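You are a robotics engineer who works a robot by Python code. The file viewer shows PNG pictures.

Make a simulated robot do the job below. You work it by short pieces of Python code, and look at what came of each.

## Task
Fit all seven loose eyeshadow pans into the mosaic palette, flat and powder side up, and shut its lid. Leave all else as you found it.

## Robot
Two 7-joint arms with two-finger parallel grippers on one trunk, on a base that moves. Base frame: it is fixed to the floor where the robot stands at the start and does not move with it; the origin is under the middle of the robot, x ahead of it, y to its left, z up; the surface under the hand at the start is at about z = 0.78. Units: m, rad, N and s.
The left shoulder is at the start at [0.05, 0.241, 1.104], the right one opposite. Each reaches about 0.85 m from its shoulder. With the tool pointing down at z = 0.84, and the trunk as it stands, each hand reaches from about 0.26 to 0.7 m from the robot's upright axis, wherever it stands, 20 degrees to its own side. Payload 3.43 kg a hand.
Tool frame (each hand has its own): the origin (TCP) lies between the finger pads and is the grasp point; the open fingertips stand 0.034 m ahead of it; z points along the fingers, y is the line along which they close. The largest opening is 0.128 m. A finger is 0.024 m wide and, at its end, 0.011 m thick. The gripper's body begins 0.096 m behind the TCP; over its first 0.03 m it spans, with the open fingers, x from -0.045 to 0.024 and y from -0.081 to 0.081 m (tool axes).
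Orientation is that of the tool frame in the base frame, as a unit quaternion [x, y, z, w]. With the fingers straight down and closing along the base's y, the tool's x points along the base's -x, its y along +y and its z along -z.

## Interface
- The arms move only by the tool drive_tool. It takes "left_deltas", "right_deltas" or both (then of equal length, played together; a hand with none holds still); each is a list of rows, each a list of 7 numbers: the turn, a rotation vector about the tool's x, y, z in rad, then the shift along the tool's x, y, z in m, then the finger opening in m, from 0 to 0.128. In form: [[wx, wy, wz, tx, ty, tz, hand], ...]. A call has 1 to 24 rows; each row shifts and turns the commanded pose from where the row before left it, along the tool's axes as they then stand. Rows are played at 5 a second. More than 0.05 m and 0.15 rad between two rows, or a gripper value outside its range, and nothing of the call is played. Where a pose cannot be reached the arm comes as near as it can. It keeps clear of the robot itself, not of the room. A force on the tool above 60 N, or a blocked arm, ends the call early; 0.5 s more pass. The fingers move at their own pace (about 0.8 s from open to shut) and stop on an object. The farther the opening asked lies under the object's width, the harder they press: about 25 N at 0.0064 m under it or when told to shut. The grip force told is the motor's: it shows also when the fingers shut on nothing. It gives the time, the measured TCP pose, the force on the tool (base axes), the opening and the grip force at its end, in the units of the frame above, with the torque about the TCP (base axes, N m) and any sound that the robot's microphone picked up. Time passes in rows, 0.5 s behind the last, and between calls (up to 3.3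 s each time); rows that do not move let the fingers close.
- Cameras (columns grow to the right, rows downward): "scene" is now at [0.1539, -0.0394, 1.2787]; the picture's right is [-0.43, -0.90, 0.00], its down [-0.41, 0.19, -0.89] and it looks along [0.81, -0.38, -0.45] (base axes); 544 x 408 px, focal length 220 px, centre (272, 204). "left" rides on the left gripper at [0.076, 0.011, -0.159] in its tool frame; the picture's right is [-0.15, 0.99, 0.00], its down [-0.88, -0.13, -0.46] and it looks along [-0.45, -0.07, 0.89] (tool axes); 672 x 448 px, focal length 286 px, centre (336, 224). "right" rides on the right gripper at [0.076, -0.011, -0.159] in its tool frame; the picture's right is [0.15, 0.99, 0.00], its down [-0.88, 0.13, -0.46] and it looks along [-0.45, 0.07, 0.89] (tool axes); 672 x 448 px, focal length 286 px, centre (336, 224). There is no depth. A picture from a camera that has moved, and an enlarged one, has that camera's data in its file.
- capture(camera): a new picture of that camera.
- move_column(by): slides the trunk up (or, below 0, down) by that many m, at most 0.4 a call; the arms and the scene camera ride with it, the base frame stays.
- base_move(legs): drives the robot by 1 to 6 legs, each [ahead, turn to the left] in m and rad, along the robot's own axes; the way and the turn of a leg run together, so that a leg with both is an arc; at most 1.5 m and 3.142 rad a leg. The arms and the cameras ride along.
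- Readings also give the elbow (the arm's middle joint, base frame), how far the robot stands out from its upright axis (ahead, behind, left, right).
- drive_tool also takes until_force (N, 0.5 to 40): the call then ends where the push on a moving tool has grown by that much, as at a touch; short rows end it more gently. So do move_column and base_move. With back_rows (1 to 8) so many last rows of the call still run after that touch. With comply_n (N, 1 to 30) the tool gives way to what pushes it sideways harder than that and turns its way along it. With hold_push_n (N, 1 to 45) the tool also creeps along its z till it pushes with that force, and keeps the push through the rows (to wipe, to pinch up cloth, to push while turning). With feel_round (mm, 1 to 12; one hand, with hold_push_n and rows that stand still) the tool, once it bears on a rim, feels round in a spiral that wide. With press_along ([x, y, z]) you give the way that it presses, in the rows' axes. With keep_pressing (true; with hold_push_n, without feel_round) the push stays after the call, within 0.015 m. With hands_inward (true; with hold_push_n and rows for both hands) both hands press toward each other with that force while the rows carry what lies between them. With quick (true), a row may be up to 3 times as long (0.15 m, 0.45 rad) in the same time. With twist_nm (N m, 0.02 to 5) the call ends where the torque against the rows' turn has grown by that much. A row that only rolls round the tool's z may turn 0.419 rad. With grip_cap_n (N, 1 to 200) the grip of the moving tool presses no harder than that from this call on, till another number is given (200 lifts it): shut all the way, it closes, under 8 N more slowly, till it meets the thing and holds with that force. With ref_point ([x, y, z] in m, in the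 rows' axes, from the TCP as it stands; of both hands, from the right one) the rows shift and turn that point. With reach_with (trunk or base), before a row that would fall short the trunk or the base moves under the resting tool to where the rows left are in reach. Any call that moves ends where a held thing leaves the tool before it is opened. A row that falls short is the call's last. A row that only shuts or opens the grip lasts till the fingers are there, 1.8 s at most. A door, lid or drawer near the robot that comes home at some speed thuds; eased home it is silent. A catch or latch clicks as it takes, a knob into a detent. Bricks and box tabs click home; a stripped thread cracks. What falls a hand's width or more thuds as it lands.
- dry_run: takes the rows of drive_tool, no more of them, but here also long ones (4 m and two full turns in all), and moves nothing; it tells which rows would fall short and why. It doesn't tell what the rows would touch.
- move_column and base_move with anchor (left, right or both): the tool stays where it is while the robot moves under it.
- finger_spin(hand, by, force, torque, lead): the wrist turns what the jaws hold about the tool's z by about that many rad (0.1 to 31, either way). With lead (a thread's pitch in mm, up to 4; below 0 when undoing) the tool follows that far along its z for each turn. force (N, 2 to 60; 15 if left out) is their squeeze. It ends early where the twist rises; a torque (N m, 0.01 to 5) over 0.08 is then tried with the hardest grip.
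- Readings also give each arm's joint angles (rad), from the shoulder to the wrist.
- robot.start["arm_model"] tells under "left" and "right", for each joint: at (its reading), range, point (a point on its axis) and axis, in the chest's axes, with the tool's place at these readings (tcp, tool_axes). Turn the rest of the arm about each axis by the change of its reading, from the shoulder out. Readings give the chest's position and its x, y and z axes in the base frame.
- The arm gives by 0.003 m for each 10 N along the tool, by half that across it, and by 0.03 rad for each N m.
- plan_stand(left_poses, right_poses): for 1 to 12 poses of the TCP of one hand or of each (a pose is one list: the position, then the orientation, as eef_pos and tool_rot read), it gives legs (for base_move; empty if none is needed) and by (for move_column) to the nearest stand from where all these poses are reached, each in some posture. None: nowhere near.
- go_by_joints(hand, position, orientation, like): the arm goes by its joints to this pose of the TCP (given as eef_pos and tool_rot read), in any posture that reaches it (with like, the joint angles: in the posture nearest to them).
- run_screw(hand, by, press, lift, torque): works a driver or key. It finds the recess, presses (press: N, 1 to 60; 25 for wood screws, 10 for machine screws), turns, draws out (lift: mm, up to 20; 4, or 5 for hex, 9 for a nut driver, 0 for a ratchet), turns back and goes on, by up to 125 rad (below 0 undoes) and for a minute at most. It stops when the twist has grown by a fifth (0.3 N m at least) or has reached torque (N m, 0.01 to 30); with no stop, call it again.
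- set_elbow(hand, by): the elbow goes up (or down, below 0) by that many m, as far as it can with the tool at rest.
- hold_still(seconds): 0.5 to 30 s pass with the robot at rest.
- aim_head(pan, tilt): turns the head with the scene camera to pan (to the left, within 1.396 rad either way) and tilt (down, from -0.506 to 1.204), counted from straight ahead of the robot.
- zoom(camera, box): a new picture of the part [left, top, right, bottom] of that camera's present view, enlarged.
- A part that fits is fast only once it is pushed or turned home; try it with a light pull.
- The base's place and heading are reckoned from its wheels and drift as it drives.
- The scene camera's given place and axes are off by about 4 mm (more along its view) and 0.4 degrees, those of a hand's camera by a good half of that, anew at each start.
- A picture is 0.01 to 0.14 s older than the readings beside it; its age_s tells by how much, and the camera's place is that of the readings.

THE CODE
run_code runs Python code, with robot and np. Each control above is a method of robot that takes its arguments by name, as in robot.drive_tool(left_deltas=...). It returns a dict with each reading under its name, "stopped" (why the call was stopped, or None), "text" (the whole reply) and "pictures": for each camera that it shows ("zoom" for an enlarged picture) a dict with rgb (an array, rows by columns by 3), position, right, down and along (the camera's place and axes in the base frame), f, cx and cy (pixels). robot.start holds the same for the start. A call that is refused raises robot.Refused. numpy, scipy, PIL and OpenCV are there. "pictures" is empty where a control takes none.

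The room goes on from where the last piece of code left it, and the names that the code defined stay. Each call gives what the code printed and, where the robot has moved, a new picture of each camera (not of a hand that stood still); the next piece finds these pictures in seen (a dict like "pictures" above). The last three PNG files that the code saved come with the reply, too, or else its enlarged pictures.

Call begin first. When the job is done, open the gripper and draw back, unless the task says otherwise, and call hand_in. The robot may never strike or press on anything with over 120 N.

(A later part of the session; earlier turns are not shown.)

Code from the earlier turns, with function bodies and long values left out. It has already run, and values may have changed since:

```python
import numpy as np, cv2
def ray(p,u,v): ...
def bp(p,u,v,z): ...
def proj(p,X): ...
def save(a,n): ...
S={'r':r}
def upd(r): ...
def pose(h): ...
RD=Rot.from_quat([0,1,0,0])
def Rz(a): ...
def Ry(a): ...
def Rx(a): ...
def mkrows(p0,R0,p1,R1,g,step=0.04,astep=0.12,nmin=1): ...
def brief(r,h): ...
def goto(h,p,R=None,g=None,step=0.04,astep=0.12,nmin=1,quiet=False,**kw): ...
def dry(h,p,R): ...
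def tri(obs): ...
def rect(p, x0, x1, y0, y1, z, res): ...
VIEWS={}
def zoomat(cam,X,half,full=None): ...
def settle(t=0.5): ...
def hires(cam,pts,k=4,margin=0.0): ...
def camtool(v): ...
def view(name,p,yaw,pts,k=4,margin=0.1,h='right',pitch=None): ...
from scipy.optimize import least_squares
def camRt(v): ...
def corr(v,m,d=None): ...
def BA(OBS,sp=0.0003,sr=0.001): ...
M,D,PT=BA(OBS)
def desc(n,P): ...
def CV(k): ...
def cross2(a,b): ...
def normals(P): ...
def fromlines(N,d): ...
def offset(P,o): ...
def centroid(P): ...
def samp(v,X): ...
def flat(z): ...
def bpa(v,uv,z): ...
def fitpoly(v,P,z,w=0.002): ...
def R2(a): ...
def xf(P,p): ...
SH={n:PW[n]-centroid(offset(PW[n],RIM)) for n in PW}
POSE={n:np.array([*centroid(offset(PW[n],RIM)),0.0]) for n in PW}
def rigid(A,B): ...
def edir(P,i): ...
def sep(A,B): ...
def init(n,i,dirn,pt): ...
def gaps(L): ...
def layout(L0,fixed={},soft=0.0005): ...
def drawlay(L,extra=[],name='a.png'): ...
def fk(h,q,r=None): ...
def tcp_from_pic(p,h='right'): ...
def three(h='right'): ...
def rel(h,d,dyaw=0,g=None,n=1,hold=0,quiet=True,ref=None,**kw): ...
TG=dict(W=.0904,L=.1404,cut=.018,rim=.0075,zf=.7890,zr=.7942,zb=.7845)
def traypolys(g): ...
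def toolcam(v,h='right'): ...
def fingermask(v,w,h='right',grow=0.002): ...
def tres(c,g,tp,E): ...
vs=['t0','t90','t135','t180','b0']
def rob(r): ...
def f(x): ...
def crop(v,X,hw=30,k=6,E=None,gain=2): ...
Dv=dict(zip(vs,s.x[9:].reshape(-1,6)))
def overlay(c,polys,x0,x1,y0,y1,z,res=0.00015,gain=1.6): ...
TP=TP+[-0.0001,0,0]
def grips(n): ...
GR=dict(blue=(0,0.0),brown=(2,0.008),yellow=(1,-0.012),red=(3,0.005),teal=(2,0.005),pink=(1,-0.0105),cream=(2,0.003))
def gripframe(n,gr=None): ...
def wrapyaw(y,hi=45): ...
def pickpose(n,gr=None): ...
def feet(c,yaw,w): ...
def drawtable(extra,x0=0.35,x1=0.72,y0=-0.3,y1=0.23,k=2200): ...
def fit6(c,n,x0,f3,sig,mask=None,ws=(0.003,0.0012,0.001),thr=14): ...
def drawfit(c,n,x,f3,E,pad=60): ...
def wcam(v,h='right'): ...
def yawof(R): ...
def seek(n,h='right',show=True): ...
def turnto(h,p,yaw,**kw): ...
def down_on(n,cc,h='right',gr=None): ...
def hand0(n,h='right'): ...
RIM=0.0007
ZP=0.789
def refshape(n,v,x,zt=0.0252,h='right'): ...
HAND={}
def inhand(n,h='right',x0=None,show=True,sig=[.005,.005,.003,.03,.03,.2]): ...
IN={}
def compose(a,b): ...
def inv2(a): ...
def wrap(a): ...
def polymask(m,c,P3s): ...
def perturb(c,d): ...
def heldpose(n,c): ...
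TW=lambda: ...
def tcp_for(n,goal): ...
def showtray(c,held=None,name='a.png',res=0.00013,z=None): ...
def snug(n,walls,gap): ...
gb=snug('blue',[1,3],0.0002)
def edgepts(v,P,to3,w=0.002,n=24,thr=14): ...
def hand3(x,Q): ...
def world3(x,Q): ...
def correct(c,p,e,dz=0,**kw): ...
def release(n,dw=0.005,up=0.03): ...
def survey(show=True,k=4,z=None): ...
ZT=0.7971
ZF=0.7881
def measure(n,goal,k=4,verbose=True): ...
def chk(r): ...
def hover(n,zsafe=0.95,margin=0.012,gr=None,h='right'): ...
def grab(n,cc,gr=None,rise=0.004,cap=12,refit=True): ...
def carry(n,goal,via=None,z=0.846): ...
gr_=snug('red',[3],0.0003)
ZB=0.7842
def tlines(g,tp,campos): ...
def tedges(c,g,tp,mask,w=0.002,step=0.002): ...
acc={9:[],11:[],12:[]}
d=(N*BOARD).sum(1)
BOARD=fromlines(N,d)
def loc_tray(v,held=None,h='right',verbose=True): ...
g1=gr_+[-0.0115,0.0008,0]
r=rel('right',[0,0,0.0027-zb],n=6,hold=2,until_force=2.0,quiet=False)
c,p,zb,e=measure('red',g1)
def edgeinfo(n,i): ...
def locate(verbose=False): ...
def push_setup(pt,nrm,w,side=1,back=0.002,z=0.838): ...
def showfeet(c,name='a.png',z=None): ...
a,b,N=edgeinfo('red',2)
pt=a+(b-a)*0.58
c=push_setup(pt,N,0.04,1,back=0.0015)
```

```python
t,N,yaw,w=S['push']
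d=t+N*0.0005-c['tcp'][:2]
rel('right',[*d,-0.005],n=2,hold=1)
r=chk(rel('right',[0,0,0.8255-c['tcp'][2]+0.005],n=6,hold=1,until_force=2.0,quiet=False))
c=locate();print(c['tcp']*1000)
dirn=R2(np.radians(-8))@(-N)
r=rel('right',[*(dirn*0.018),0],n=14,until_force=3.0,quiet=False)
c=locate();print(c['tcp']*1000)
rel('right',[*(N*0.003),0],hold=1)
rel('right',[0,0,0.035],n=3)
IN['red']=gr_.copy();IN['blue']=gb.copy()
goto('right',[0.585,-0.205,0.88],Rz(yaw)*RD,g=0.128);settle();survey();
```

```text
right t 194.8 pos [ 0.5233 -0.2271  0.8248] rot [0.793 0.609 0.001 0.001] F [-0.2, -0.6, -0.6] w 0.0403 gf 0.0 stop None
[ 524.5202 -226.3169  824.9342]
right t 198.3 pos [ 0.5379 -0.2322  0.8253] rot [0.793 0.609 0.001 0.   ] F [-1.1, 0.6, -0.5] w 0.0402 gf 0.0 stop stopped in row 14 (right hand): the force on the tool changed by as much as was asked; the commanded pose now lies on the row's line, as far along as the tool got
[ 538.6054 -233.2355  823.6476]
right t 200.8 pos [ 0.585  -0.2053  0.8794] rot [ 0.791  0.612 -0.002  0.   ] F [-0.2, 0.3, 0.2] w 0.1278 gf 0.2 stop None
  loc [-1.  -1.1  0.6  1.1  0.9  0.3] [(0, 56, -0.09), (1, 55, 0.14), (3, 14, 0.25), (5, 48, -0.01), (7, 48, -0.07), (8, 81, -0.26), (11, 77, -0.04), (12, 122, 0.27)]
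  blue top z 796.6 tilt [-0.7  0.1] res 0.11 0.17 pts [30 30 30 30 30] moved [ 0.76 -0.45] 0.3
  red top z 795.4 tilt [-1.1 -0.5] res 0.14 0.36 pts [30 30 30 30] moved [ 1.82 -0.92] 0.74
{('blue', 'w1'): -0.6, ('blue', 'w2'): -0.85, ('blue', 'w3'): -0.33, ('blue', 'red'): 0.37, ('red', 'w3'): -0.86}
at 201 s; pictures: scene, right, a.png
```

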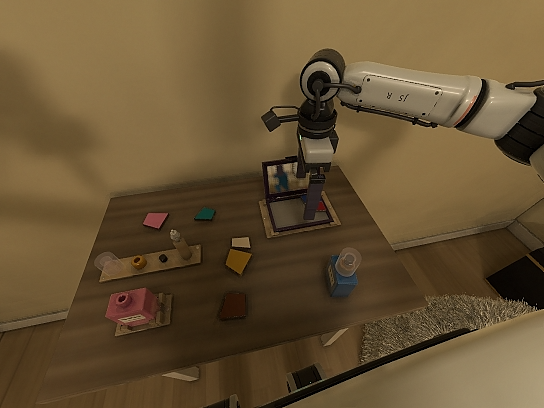

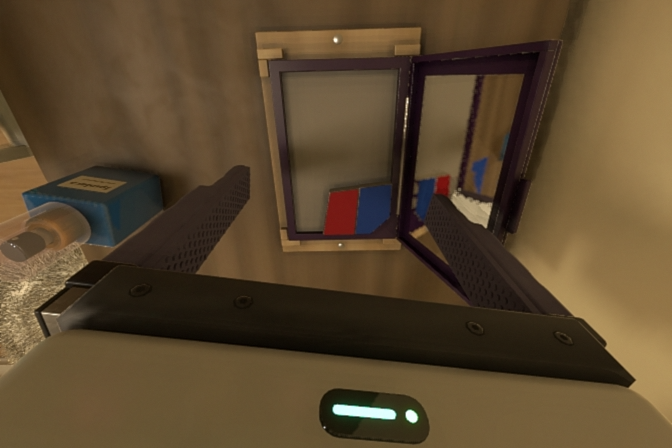

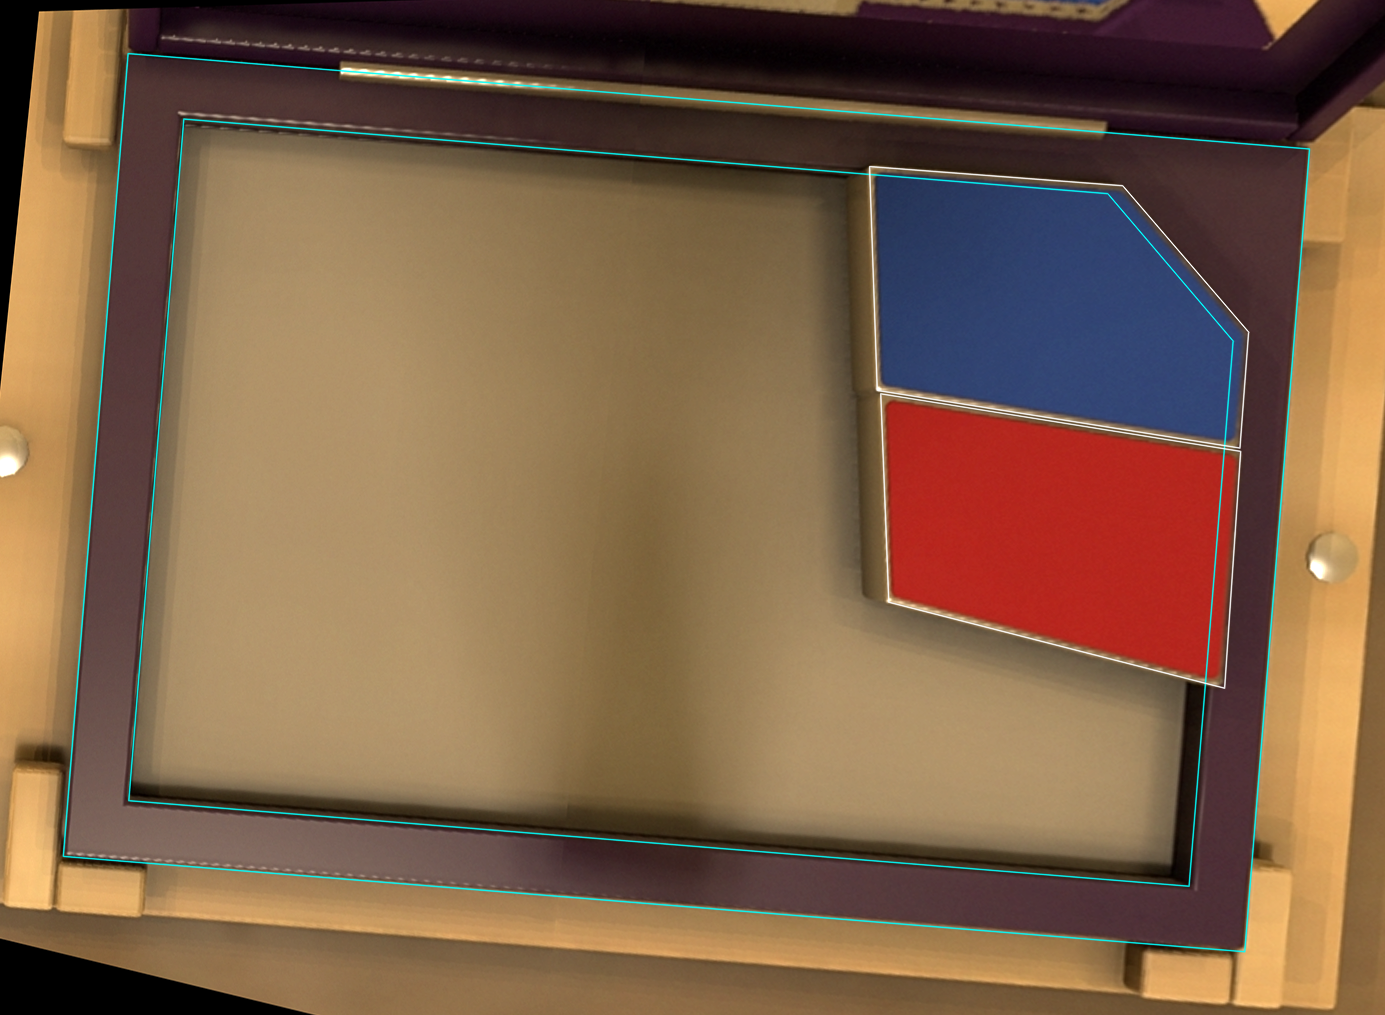

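```python
def loc_tray(v,held=None,h='right',verbose=True):
    c0=wcam(v,h);m=fingermask(v,S['r'][h+'_grip_width'],h,0.001)
    if held:
        O=offset(SH[held],RIM+0.001);polymask(m,toolcam(v,h),[hand3(HAND[held],O),hand3(HAND[held]+[0,0,.009,0,0,0],O)])
    d=np.zeros(8);g=lambda d:dict(TG,board=BOARD+d[6:8])
    for w in (0.0025,0.0012):
        c=perturb(c0,d[:6]);mm=m.copy()
        for n in IN:
            O=xf(offset(SH[n],RIM+0.0012),compose(TP,IN[n]));polymask(mm,c,[flat(ZF)(O),flat(ZT)(O)])
        E=tedges(c,g(d),TP,mm,w,0.0015)
        f=lambda d:np.concatenate([rob(tres(perturb(c0,d[:6]),g(d),TP,E)/0.0001)*0.25,d[:3]/0.001,d[3:6]/0.0007,d[6:]/0.0003])
        d=least_squares(f,d,x_scale=0.001).x
    c=perturb(c0,d[:6]);r=tres(c,g(d),TP,E)*1000;c['E']=E;c['mask']=m
    if verbose: print('  loc',(d*1000).round(1),[(int(i),int((E[:,0]==i).sum()),round(float(np.median(r[E[:,0]==i])),2)) for i in np.unique(E[:,0])])
    return c
survey(show=False)
GR['cream']=(2,-0.001)
cc=hover('cream')
c_,yaw,w=pickpose('cream');seek('yellow',show=False)
save(overlay(cc,[(f_,ZP,(0,255,0)) for f_ in feet(c_,yaw,w+0.012)]+[(f_,ZP,(255,255,0)) for f_ in feet(c_,yaw,w)],0.48,0.57,-0.08,0.03,ZP,0.00013),'b.png')
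```

```text
loc [-0.  -0.4 -0.2  1.1  0.7  0.5 -0.5  0.1] [(0, 56, -0.05), (1, 55, -0.01), (3, 15, 0.25), (5, 48, 0.03), (7, 48, -0.04), (8, 81, -0.03), (11, 77, -0.0), (12, 122, -0.01)]
  blue top z 796.6 tilt [-0.6  0.1] res 0.11 0.16 pts [30 30 30 30 30] moved [-0.2  -0.04] -0.07
  red top z 795.5 tilt [-1.  -0.4] res 0.13 0.35 pts [30 30 30 30] moved [-0.21 -0.02] -0.07
{('blue', 'w1'): -0.39, ('blue', 'w2'): -0.71, ('blue', 'w3'): -0.35, ('blue', 'red'): 0.37, ('red', 'w3'): -0.86}
right t 205.1 pos [ 0.5349 -0.0294  0.9482] rot [ 0.999 -0.048  0.002 -0.001] F [-0.5, -0.7, 0.3] w 0.0786 gf 0.1 stop None
right t 206.8 pos [ 0.5363 -0.0277  0.844 ] rot [ 0.999 -0.044 -0.002  0.   ] F [-0.3, 0.7, 1.1] w 0.0556 gf 0.2 stop None
cream at [534.8 -29.5 787.5] [ 0.   -0.02  6.53] pts [29 30 28 30] res 0.23 tcp [536.3 -27.1 843.2]
yellow at [492.1 -13.2 788.2] [ 0.   -0.01  0.  ] pts [28 30 25  7] res 0.16 tcp [536.3 -27.1 843.2]
at 207 s; pictures: scene, right, a.png, b.png
```

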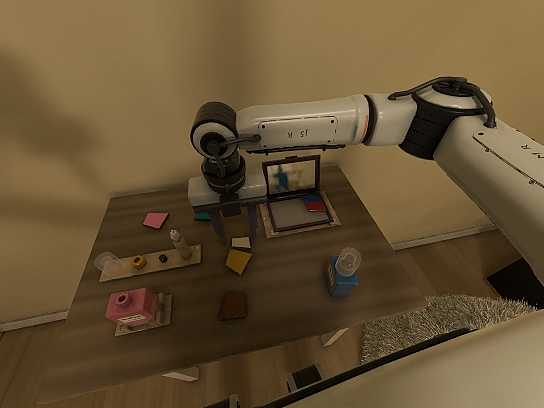

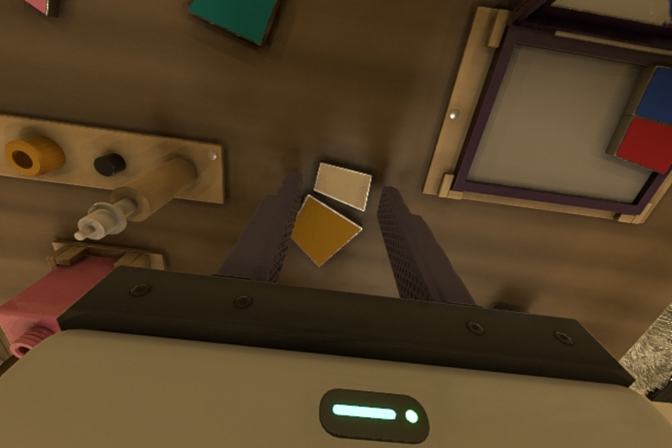

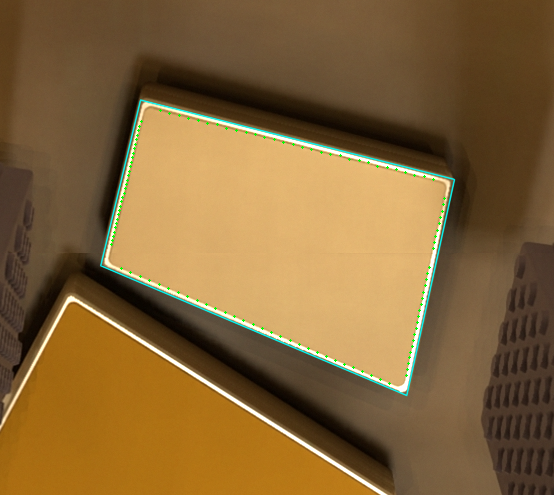

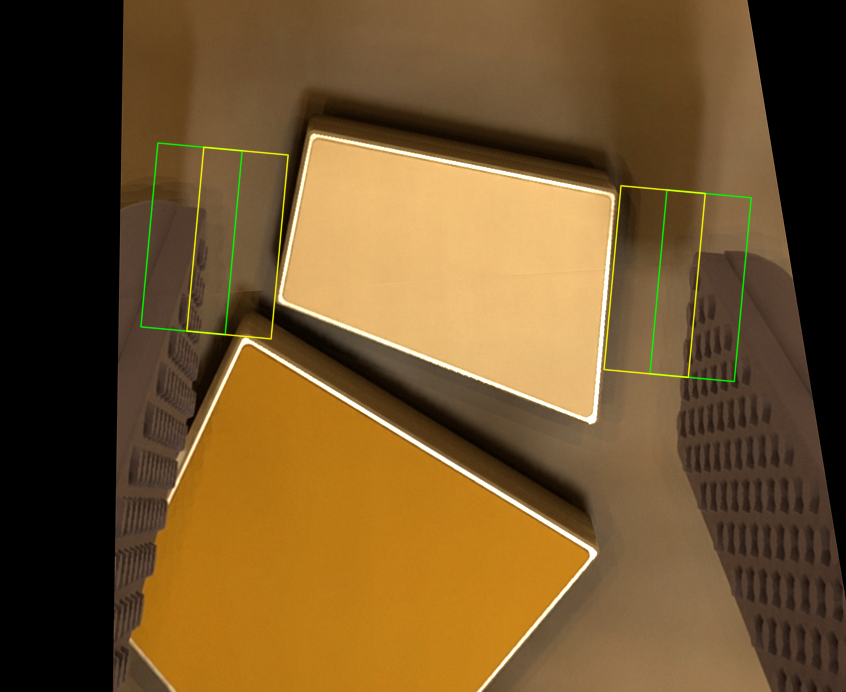

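```python
GR['cream']=(2,-0.0025)
r=down_on('cream',cc)
rel('right',[0,0,0.002],hold=1)
rel('right',[0,0,0],g=0.0,hold=6,grip_cap_n=6,quiet=False)
r=rel('right',[0.032,0,0.0007],n=10,hold=1,quiet=False)
rel('right',[0,0,0],g=0.056,hold=4)
rel('right',[0,0,0.026],n=3,hold=2)
POSE['cream']=POSE['cream']+[0.032,0,0]
GR['cream']=(2,0.003)
cc=seek('cream')
```

```text
right t 211.2 pos [ 0.5364 -0.031   0.8146] rot [ 0.999 -0.044 -0.001  0.   ] F [0.4, 0.6, -0.2] w 0.0556 gf 0.1 stop stopped in row 12 (right hand): the force on the tool changed by as much as was asked; the commanded pose now lies on the row's line, as far along as the tool got
right t 215.0 pos [ 0.5357 -0.0303  0.8161] rot [ 0.999 -0.044 -0.002  0.   ] F [-0.5, 0.8, -0.1] w 0.0429 gf 4.7 stop None
right t 217.4 pos [ 0.5689 -0.0309  0.8155] rot [ 0.999 -0.045 -0.002  0.   ] F [-0.6, 0.2, 0.5] w 0.0429 gf 5.5 stop None
cream at [567.4 -32.  789. ] [-0.    0.    7.14] pts [27  0 27] res 0.09 tcp [569.4 -30.8 843.4]
at 220 s; pictures: scene, right, a.png
```

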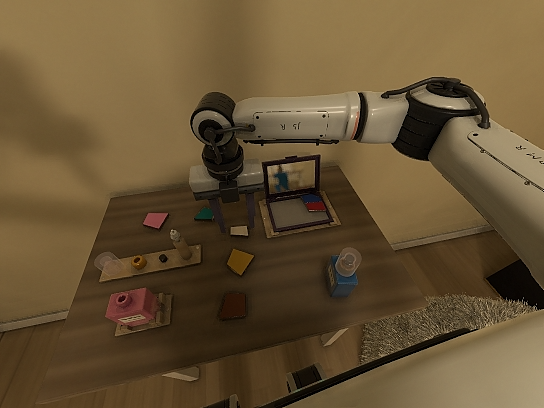

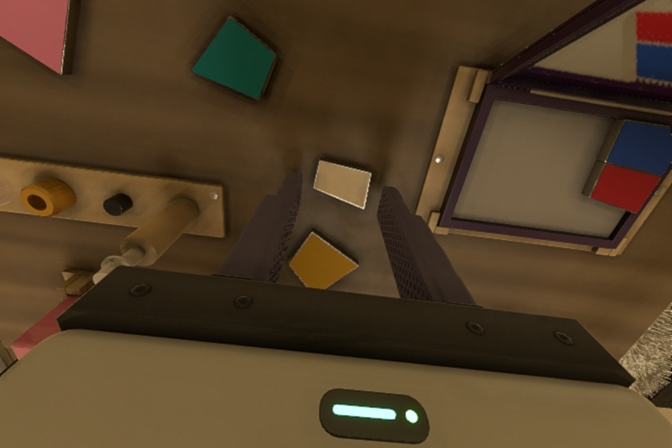

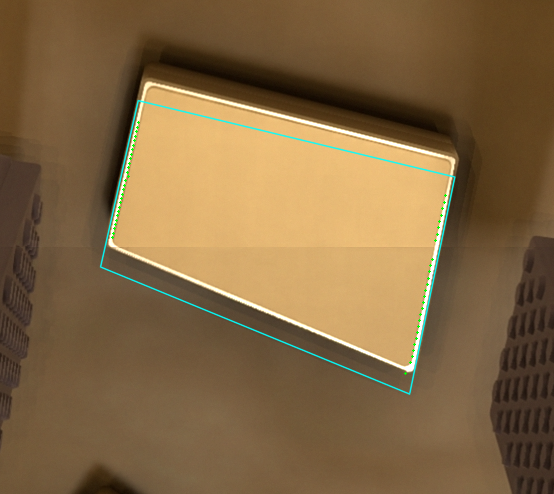

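```python
fit6.__defaults__=(None,(0.005,0.002,0.0012,0.001),14)
cc=seek('cream',show=False)
assert abs(POSE['cream'][0]-0.570)<0.002
grab('cream',cc,refit=False)
```

```text
cream at [569.7 -32.5 787.8] [-0.   -0.02  7.1 ] pts [30 30 28 28] res 0.23 tcp [569.4 -30.8 843.4]
right t 223.8 pos [ 0.5654 -0.0313  0.8147] rot [ 0.999 -0.041 -0.001  0.001] F [-0.4, 0.0, -1.1] w 0.0554 gf 0.0 stop stopped in row 11 (right hand): the force on the tool changed by as much as was asked; the commanded pose now lies on the row's line, as far along as the tool got
on table [ 2.73  1.67 27.54] [  -0.01   -0.01 -168.36] 0.23018285118826853 [30 30 30 30]
cream in hand [ 2.82  1.65 27.4 ] [  -0.02   -0.04 -168.38] pts [30 30 30 30] res 0.25 w 0.0554 0.1
  grip centre in tool [-0.2  0.1 27.4] yaw off -0.2
cream in hand [ 3.44  1.96 31.45] [ -0.01  -0.02 192.12] pts [30 30 30 30] res 0.24 w 0.0554 0.1
cream in hand [ 3.26  1.84 29.48] [ -0.02  -0.05 192.14] pts [30 30 30 30] res 0.21 w 0.0554 0.1
right t 228.3 pos [ 0.5655 -0.031   0.8151] rot [ 0.999 -0.044 -0.003  0.001] F [0.2, -0.3, 1.2] w 0.0422 gf 11.3 stop None
cream in hand [ 1.66  0.98 33.48] [  0.95  -3.42 191.52] pts [23 30 20 30] res 0.67 w 0.0422 11.3
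cream in hand [ 1.45  1.02 34.17] [  1.06  -4.74 191.54] pts [23 30 20 30] res 0.88 w 0.0422 11.7
at 231 s; pictures: scene, right, a.png
```

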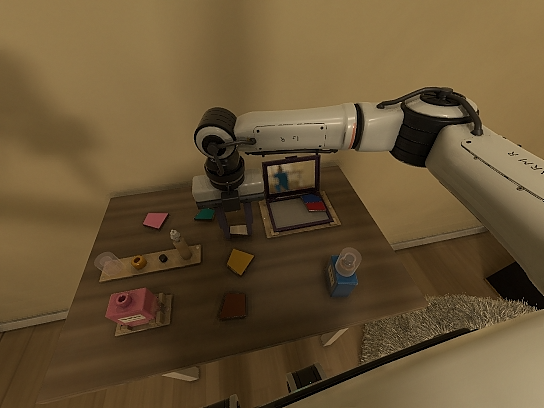

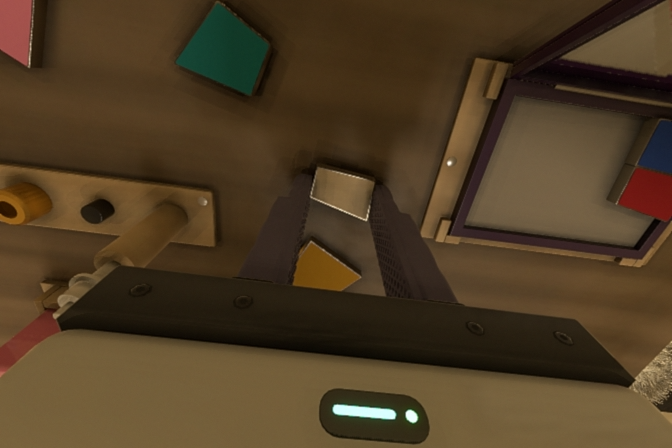

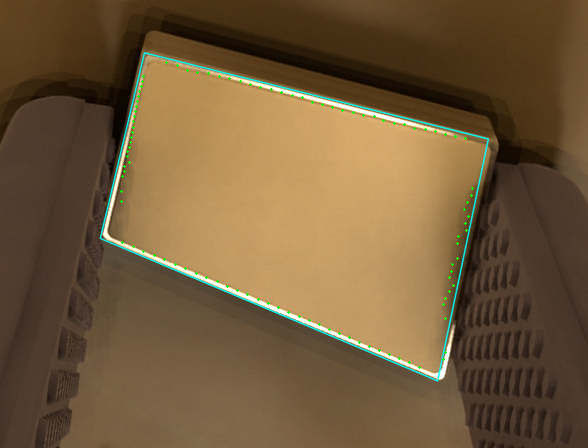

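```python
SH['cream']=SH['cream']*0.9875
def inhand(n,h='right',x0=None,show=True,sig=[.005,.005,.003,.03,.03,.2]):
    if x0 is None: x0=HAND[n]
    p,R=pose(h);v=hires(h,[p+R.apply(x0[:3])],6,0.022);tc=toolcam(v,h)
    gw=0.004 if (n in('cream','pink','yellow') and S['r'][h+'_grasp_force']>3) else 0.0003
    x,E,e=fit6(tc,n,x0,hand3,sig,fingermask(v,S['r'][h+'_grip_width'],h,gw),ws=(0.003,0.0012,0.001))
    print(n,'in hand',(x[:3]*1000).round(2),np.degrees(x[3:]).round(2),'pts',np.bincount(E[:,0].astype(int)),'res',round(e,2),'w',S['r'][h+'_grip_width'],S['r'][h+'_grasp_force'])
    HAND[n]=x
    if show: save(drawfit(tc,n,x,hand3,E,100),'b.png')
    return x
x=inhand('cream',x0=np.array([.0042,.0013,.0271,0,0,np.radians(192)]),sig=[.002,.001,.0005,.01,.01,.1])
gc=snug('cream',[3,4],0.0003);g1=gc+[0.0015,0.027,0]
def carry(n,goal,via=None,z=0.846):
    t,yaw=tcp_for(n,goal)
    chk(rel('right',[0,0,0.832-pose('right')[0][2]],n=3))
    if via is not None: chk(goto('right',[*via,0.832],step=0.012,quiet=True))
    turnto('right',[*(pose('right')[0][:2]),0.832],yaw,astep=0.10)
    chk(rel('right',[0,0,z-pose('right')[0][2]],n=3))
    chk(goto('right',[*t,z],Rz(yaw)*RD,step=0.012));settle()
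    inhand(n,show=False,sig=[.002,.001,.0005,.03,.03,.1])
    return measure(n,goal)
c,p,zb,e=carry('cream',g1)
correct(c,p,e,dz=0.012-zb,n=3,hold=2);c,p,zb,e=measure('cream',g1)
showfeet(c)
```

```text
cream in hand [ 4.06  0.57 26.98] [  0.07  -0.16 191.36] pts [ 0 26  0 25] res 0.44 w 0.0422 11.7
right t 239.4 pos [ 0.5651 -0.0321  0.8314] rot [-0.015  1.     0.001  0.   ] F [-0.2, -0.6, -0.7] w 0.0422 gf 11.7 stop None
right t 243.9 pos [ 0.5591 -0.2138  0.8457] rot [-0.013  1.     0.001  0.   ] F [0.1, -0.6, -0.2] w 0.0422 gf 11.4 stop None
cream in hand [ 4.15  0.35 26.94] [  0.47  -0.45 191.24] pts [ 0 27  0 25] res 0.09 w 0.0422 11.7
  loc [ 0.2 -0.4 -0.5 -1.   1.  -0.3 -0.8  0.5] [(0, 20, 0.14), (1, 30, -0.26), (3, 15, 0.05), (4, 89, -0.06), (5, 21, -0.21), (7, 24, 0.01), (9, 46, 0.05), (11, 73, 0.01), (12, 122, 0.01)]
  cream err to goal mm [ 1.13 -1.86] deg 0.17 bottom above floor 21.72 tcp [ 558.5 -211.4  845.8] {'w4': 0.64}
  loc [-0.5 -0.4  1.1 -1.8  0.   0.  -0.7  0.4] [(0, 22, 0.13), (1, 31, -0.34), (3, 15, 0.02), (4, 89, -0.06), (5, 22, -0.24), (7, 22, 0.0), (9, 48, 0.03), (11, 71, 0.01), (12, 123, -0.0)]
  cream err to goal mm [-0.22  0.34] deg -0.29 bottom above floor 12.15 tcp [ 559.5 -213.6  836.2] {'w4': 1.93}
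at 245 s; pictures: scene, right, b.png, a.png
```

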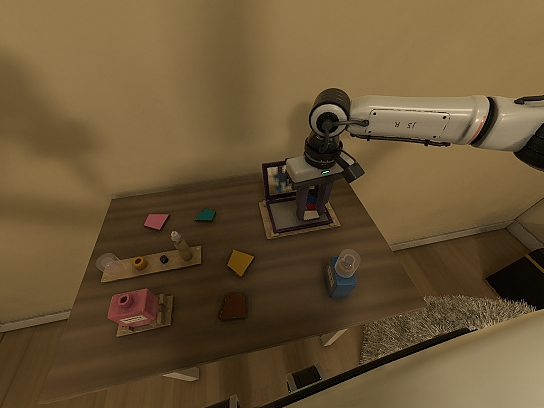

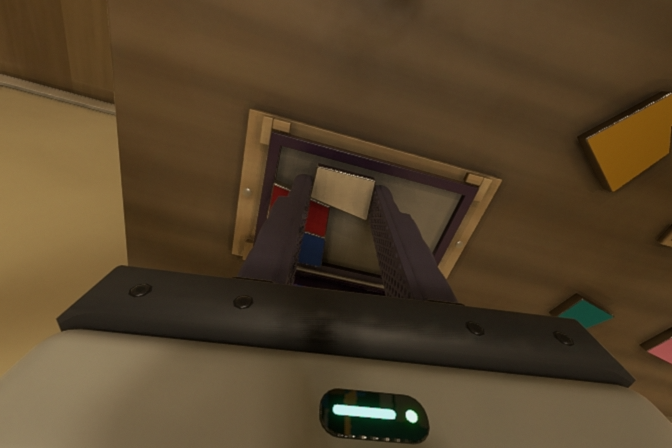

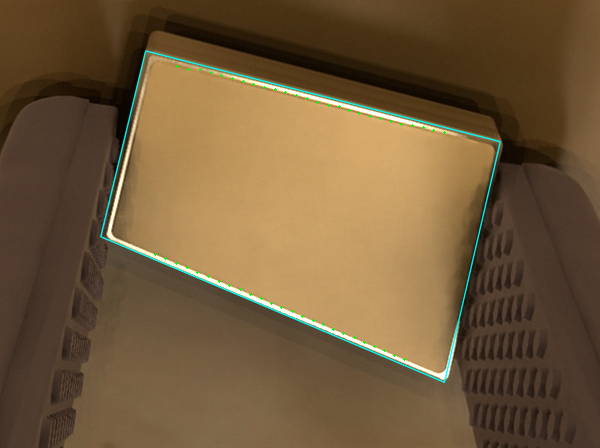

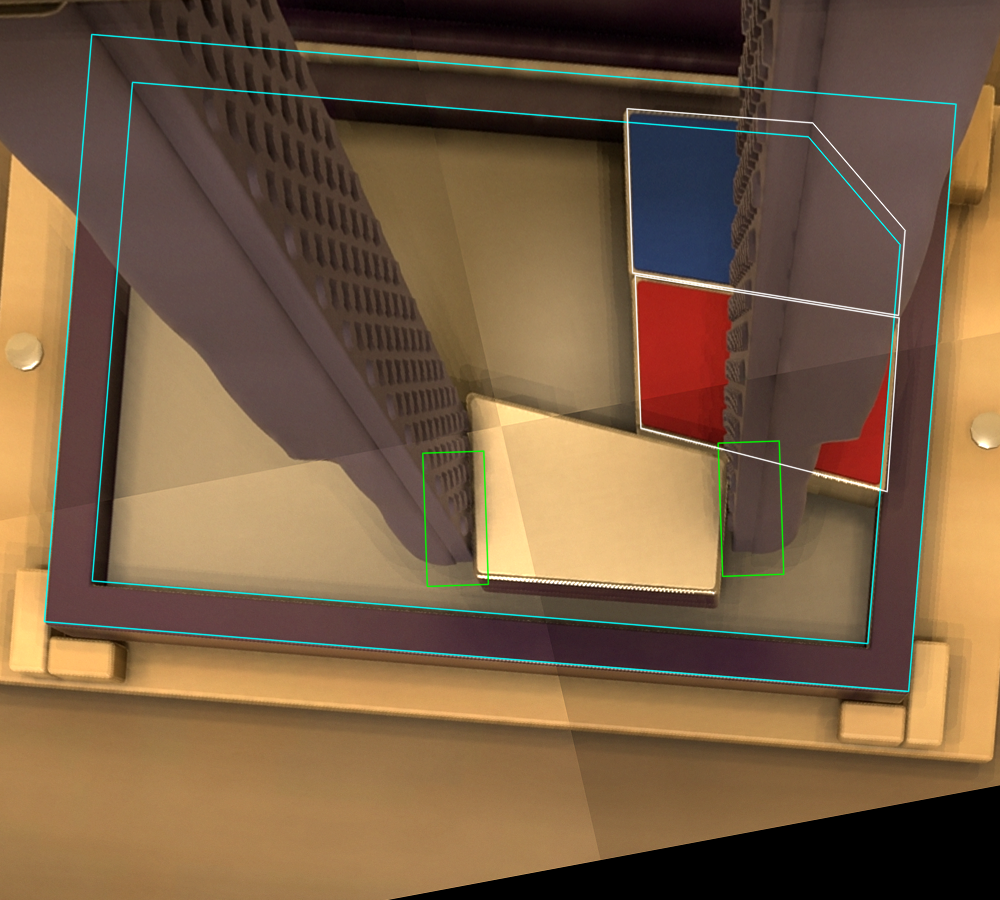

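```python
g1=gc+[0.0015,0.063,0]
c,p,zb,e=measure('cream',g1,verbose=False)
correct(c,p,e,n=5,hold=2);c,p,zb,e=measure('cream',g1,verbose=False)
if abs(e[0])>0.0008: correct(c,p,e*0.6,n=1,hold=2);c,p,zb,e=measure('cream',g1,verbose=False)
r=rel('right',[0,0,0.0008-zb],n=8,hold=2,until_force=2.0,quiet=False);c,p,zb,e=measure('cream',g1)
if zb<0.003:
    release('cream');rel('right',[0.03,-0.02,0.02],g=0.128,n=3,hold=3);survey()
else: showtray(c,'cream')
```

```text
cream err to goal mm [-0.22 36.34] deg -0.29 bottom above floor 12.15 tcp [ 559.5 -213.6  836.2] {'w4': 1.93}
  cream err to goal mm [0.18 0.28] deg 0.15 bottom above floor 13.58 tcp [ 562.  -177.7  837.7] {'w4': 1.6}
right t 249.2 pos [ 0.5625 -0.1784  0.8243] rot [-0.012  1.    -0.001  0.004] F [0.0, -1.4, 0.8] w 0.0426 gf 11.9 stop stopped in row 9 (right hand): the force on the tool changed by as much as was asked; the commanded pose now lies on the row's line, as far along as the tool got
  loc [-0.   0.1  0.6 -0.8  0.5  0.4 -0.7  0.3] [(0, 6, -0.04), (3, 15, 0.18), (4, 61, -0.04), (5, 3, -0.29), (7, 46, -0.02), (9, 28, 0.0), (11, 75, -0.01), (12, 120, 0.01)]
  cream err to goal mm [0.39 0.42] deg 0.18 bottom above floor 0.7 tcp [ 561.8 -177.8  824.8] {'w4': 1.38}
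right t 250.8 pos [ 0.5625 -0.1783  0.8243] rot [-0.012  1.    -0.001  0.004] F [0.1, -0.6, -0.8] w 0.0477 gf 0.1 stop None
right t 252.2 pos [ 0.562  -0.1775  0.8553] rot [-0.012  1.    -0.001  0.004] F [0.4, -0.1, -0.3] w 0.0477 gf 0.2 stop None
  loc [ 0.8  0.6 -1.4 -0.8  1.3  0.  -0.7  0.4] [(0, 54, 0.09), (1, 56, 0.07), (3, 15, 0.08), (5, 45, -0.15), (7, 32, -0.0), (9, 45, -0.02), (11, 51, -0.02), (12, 123, 0.0)]
  blue top z 796.8 tilt [0.1 0.8] res 0.08 0.21 pts [30 30 30 30 30] moved [-0.02  0.43] -0.07
  red top z 797.5 tilt [-0.7  1. ] res 0.08 0.17 pts [30 27 30 26] moved [0.03 0.42] -0.03
  cream top z 798.3 tilt [-0.4 -1.5] res 0.1 0.51 pts [29 30 27 22] moved [0.25 1.02] 0.5
{('blue', 'w1'): -0.36, ('blue', 'w2'): -0.37, ('blue', 'w3'): 0.1, ('blue', 'red'): 0.33, ('red', 'w3'): -0.43, ('cream', 'w4'): 1.56}
at 254 s; pictures: scene, right, a.png
```

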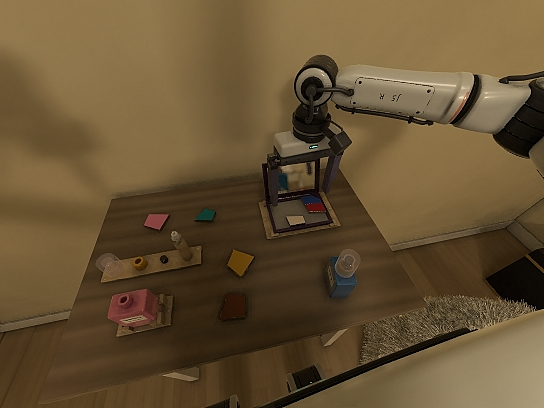

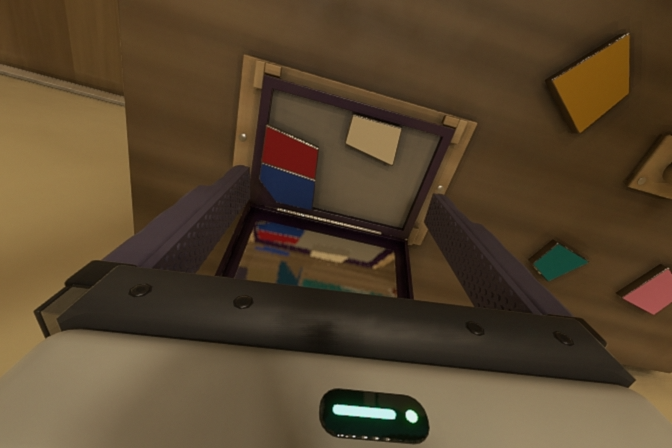

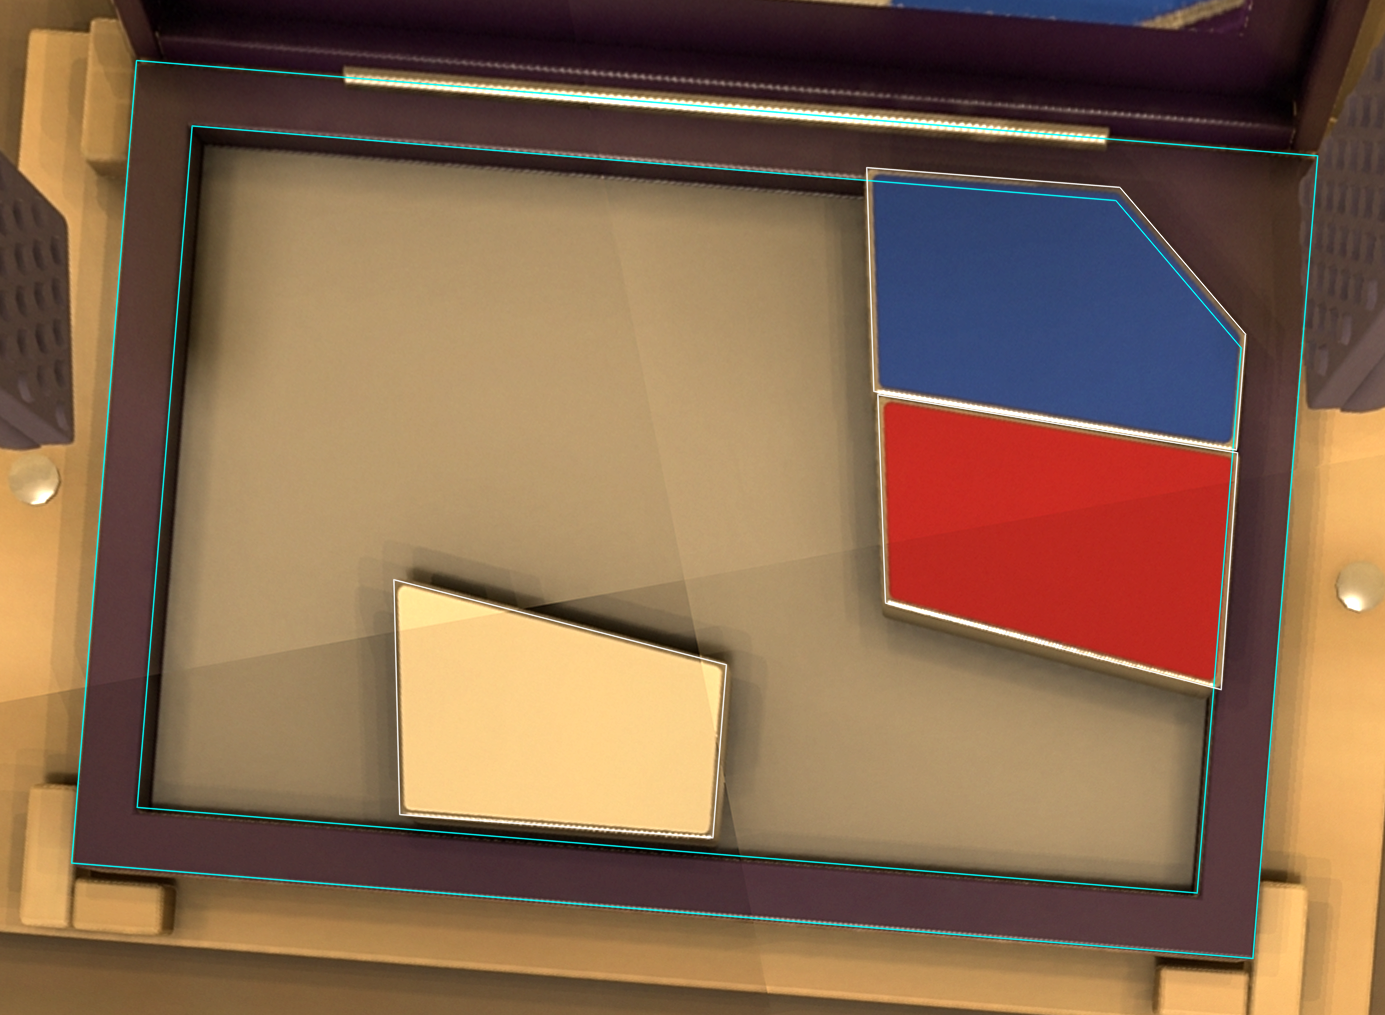

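```python
def push_run(c,dist,dirn_tray,ztip=0.8255,force=3.0,n=14):
    t,N,yaw,w=S['push']
    d=t-c['tcp'][:2]
    rel('right',[*d,-0.004],n=2,hold=1)
    r=chk(rel('right',[0,0,ztip-c['tcp'][2]+0.004],n=6,hold=1,until_force=2.0,quiet=False))
    dirn=R2(TP[2])@(np.array(dirn_tray)/np.linalg.norm(dirn_tray))
    if dist>0.02:
        r=rel('right',[*(dirn*(dist-0.01)),0],n=min(22,int((dist-0.01)/0.003)+1),until_force=force,quiet=False);dist=0.01
    if not r['stopped']: r=rel('right',[*(dirn*dist),0],n=10,until_force=force,quiet=False)
    rel('right',[*(N*0.003),0],hold=1)
    rel('right',[0,0,0.035],n=3)
    return r
def look(yaw=0,p=[0.595,-0.197,0.88],**kw):
    if pose('right')[0][2]<0.85: chk(rel('right',[0,0,0.86-pose('right')[0][2]],n=2))
    turnto('right',p,yaw,g=0.128);settle();return survey(**kw)
a,b,N=edgeinfo('cream',2);pt=a+(b-a)*0.56;print(a,b,N,pt)
c=push_setup(pt,N,0.0,-1,back=0.003);showfeet(c,'b.png')
dist=IN['cream'][1]-gc[1]+0.003+0.003
push_run(c,dist,[-0.01,-1])
IN['cream']=gc+[0.001,0,0]
look();
```

```text
[ 0.0016 -0.0353] [ 0.0319 -0.0321] [-0.1054  0.9944] [ 0.0186 -0.0335]
right t 255.1 pos [ 0.5612 -0.1401  0.8588] rot [-0.012  1.    -0.002  0.001] F [-0.4, 0.5, 0.3] w 0.1029 gf 0.0 stop None
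  loc [ 0.3 -0.3  1.3 -0.7  0.6 -0.5 -0.7  0.2] [(0, 54, 0.04), (1, 30, -0.1), (3, 15, 0.2), (4, 61, -0.08), (5, 44, -0.15), (7, 46, -0.09), (9, 43, 0.16), (11, 75, 0.03), (12, 121, -0.02)]
tcp [ 561.7577 -142.6346  838.139 ] aim [ 562.8586 -142.5416] yaw 1.4068535604354133 1.4350672912636924
right t 261.8 pos [ 0.5637 -0.1441  0.8267] rot [-0.013  1.     0.     0.002] F [-0.4, -0.5, 0.7] w 0.0 gf 5.2 stop None
right t 266.2 pos [ 0.5589 -0.2039  0.828 ] rot [-0.013  1.     0.001  0.002] F [-1.0, -0.1, 0.8] w 0.0 gf 5.9 stop None
right t 268.7 pos [ 0.5593 -0.2104  0.8266] rot [-0.013  1.     0.001  0.002] F [-0.4, 1.3, 0.3] w 0.0 gf 6.0 stop stopped in row 10 (right hand): the force on the tool changed by as much as was asked; the commanded pose now lies on the row's line, as far along as the tool got
right t 271.4 pos [ 0.5941 -0.1963  0.8817] rot [-0.001  1.     0.001 -0.002] F [-0.4, -0.4, 1.1] w 0.1282 gf 0.2 stop None
  loc [ 0.2 -0.  -0.9  0.4  0.5 -0.2 -0.7  0.7] [(0, 54, 0.09), (1, 55, 0.05), (5, 46, -0.15), (7, 33, 0.03), (9, 47, 0.0), (11, 52, -0.02), (12, 122, 0.0)]
  blue top z 796.9 tilt [-0.1  0.7] res 0.08 0.16 pts [30 30 30 30 30] moved [-0.04 -0.06] -0.01
  red top z 797.3 tilt [-0.9  1.9] res 0.13 0.38 pts [30 27 30 26] moved [ 0.01 -0.06] 0.03
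  cream top z 798.5 tilt [ 0.9 -0.5] res 0.13 0.42 pts [30 30 30 30] moved [ 1.65 -0.66] 0.18
{('blue', 'w1'): -0.32, ('blue', 'w2'): -0.38, ('blue', 'w3'): 0.04, ('blue', 'red'): 0.28, ('red', 'w3'): -0.5, ('red', 'cream'): 0.72, ('cream', 'w3'): -0.33, ('cream', 'w4'): 2.89}
at 272 s; pictures: scene, right, b.png, a.png
```

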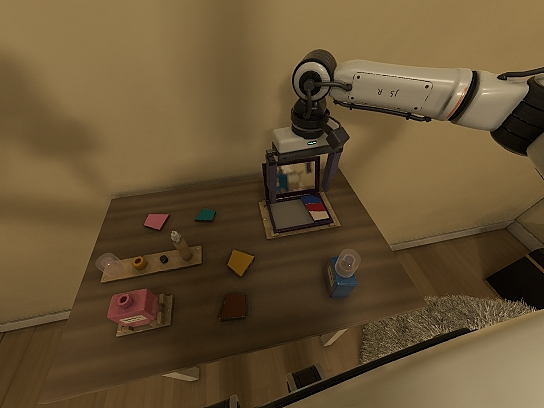

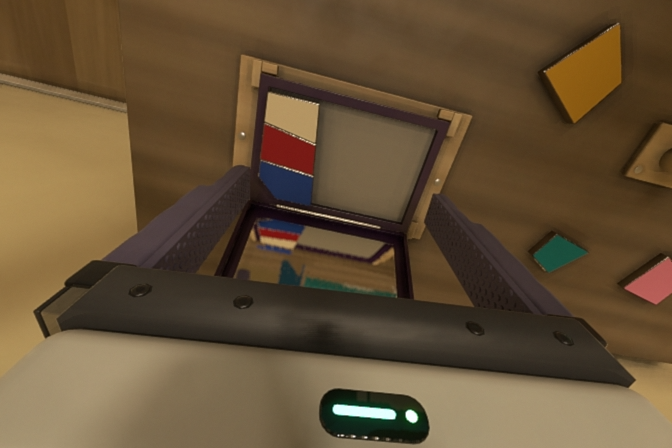

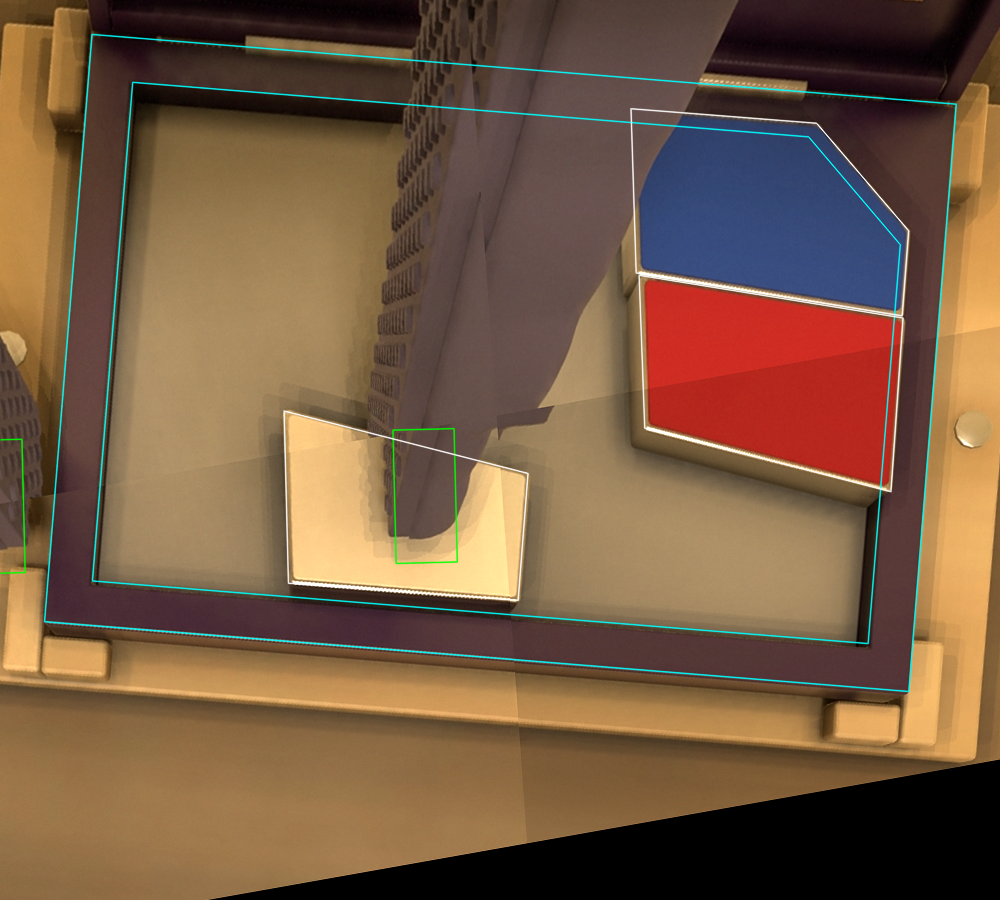

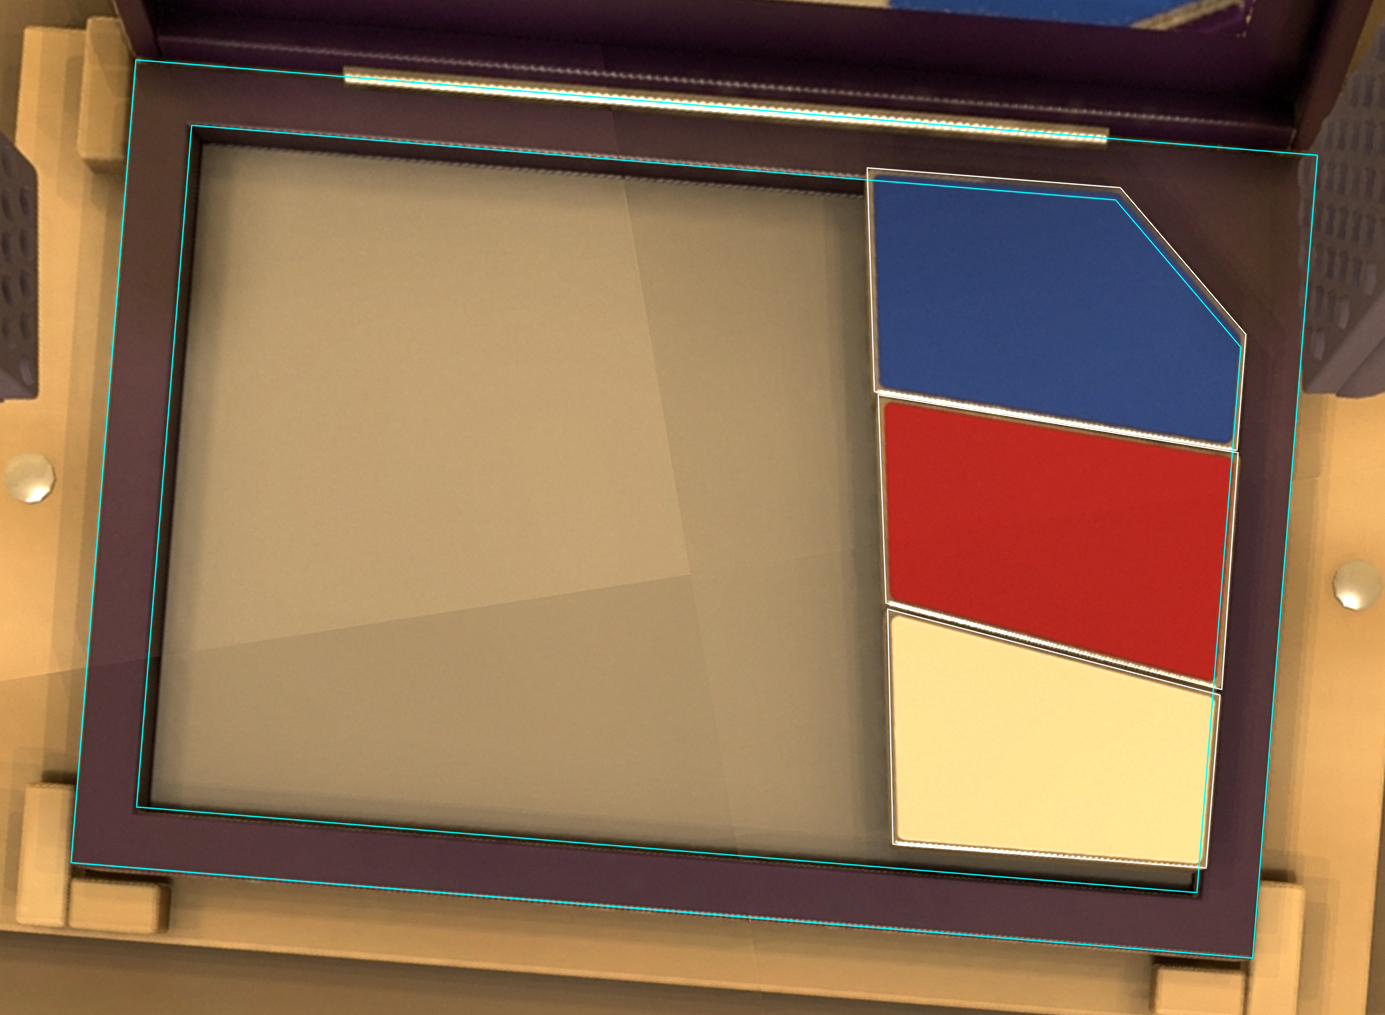

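```python
rel('right',[0,0,0.07],n=3,grip_cap_n=12)
c_,yaw,w=pickpose('brown');print(c_,yaw,w)
goto('right',[0.45,-0.03,0.95],Rz(20)*RD,g=0.06)
print(S['r']['right_joint angles'])
p0,R0=pose('right')
rows=mkrows(p0,R0,np.array([*c_,0.95]),Rz(yaw+360)*RD,0.06,0.08,0.25)+mkrows(np.array([*c_,0.95]),Rz(yaw+360)*RD,np.array([*c_,0.815]),Rz(yaw+360)*RD,0.06,0.05,0.25)
print(robot.dry_run(right_deltas=rows)['text'])
```

```text
[0.4036 0.0195] -280.6417894620398 0.046727227046421405
right t 274.7 pos [ 0.4501 -0.0346  0.9509] rot [-0.174  0.985 -0.001  0.002] F [0.5, -0.8, -0.4] w 0.0989 gf 0.0 stop None
[1.738, 0.372, -1.478, 1.967, -1.37, 1.655, -1.876]
every row is in reach
at 275 s; pictures: scene, right
```

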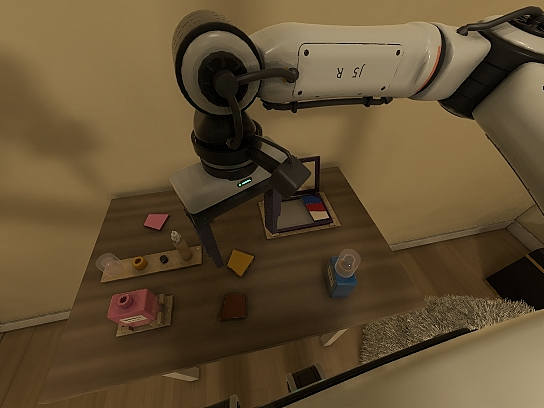

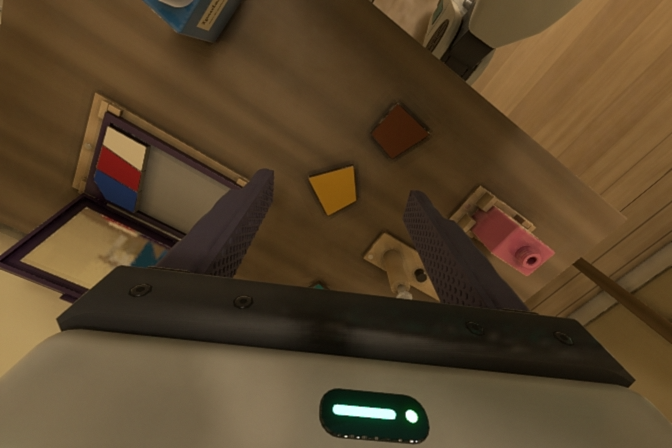

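```python
def turnto(h,p,yaw,**kw):
    p0,R0=pose(h);y0=yawof(R0)
    if h=='right':
        est=-np.degrees(S['r']['right_joint angles'][6])-110
        y0=y0+360*np.round((est-y0)/360)
    k=int(np.ceil(abs(yaw-y0)/120)) or 1
    for i in range(1,k+1):
        r=goto(h,p0+(np.array(p)-p0)*i/k,Rz(y0+(yaw-y0)*i/k)*RD,quiet=i<k,**kw)
        if r['stopped']: raise RuntimeError(r['stopped'])
    return r
def jaws(w,h='right'):
    for i in range(4):
        if abs(S['r'][h+'_grip_width']-w)<0.0015: return
        rel(h,[0,0,0],g=w,hold=4)
    raise RuntimeError('jaws')
def hover(n,zsafe=0.95,margin=0.012,gr=None,h='right',add=0):
    c,yaw,w=pickpose(n,gr);yaw+=add
    p0=pose(h)[0]
    if p0[2]<zsafe-0.005: chk(rel(h,[0,0,zsafe-p0[2]],n=3))
    turnto(h,[*c,zsafe],yaw,g=w+margin);jaws(w+margin,h)
    turnto(h,[*c,0.842],yaw,step=0.02);settle()
    return seek(n,h)
cc=hover('brown',add=360)
```

```text
right t 278.8 pos [0.4032 0.0236 0.9514] rot [-0.637  0.771  0.    -0.002] F [-0.2, -0.7, -0.8] w 0.0591 gf 0.1 stop None
right t 280.3 pos [0.4021 0.0199 0.8411] rot [-0.641  0.767  0.001  0.   ] F [0.4, -0.7, -0.2] w 0.0591 gf 0.2 stop None
brown at [400.5  12.6 789.3] [-0.   -0.01 -0.01] pts [28 30 29 30] res 0.12 tcp [402.6  20.3 840.8]
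at 281 s; pictures: scene, right, a.png
```

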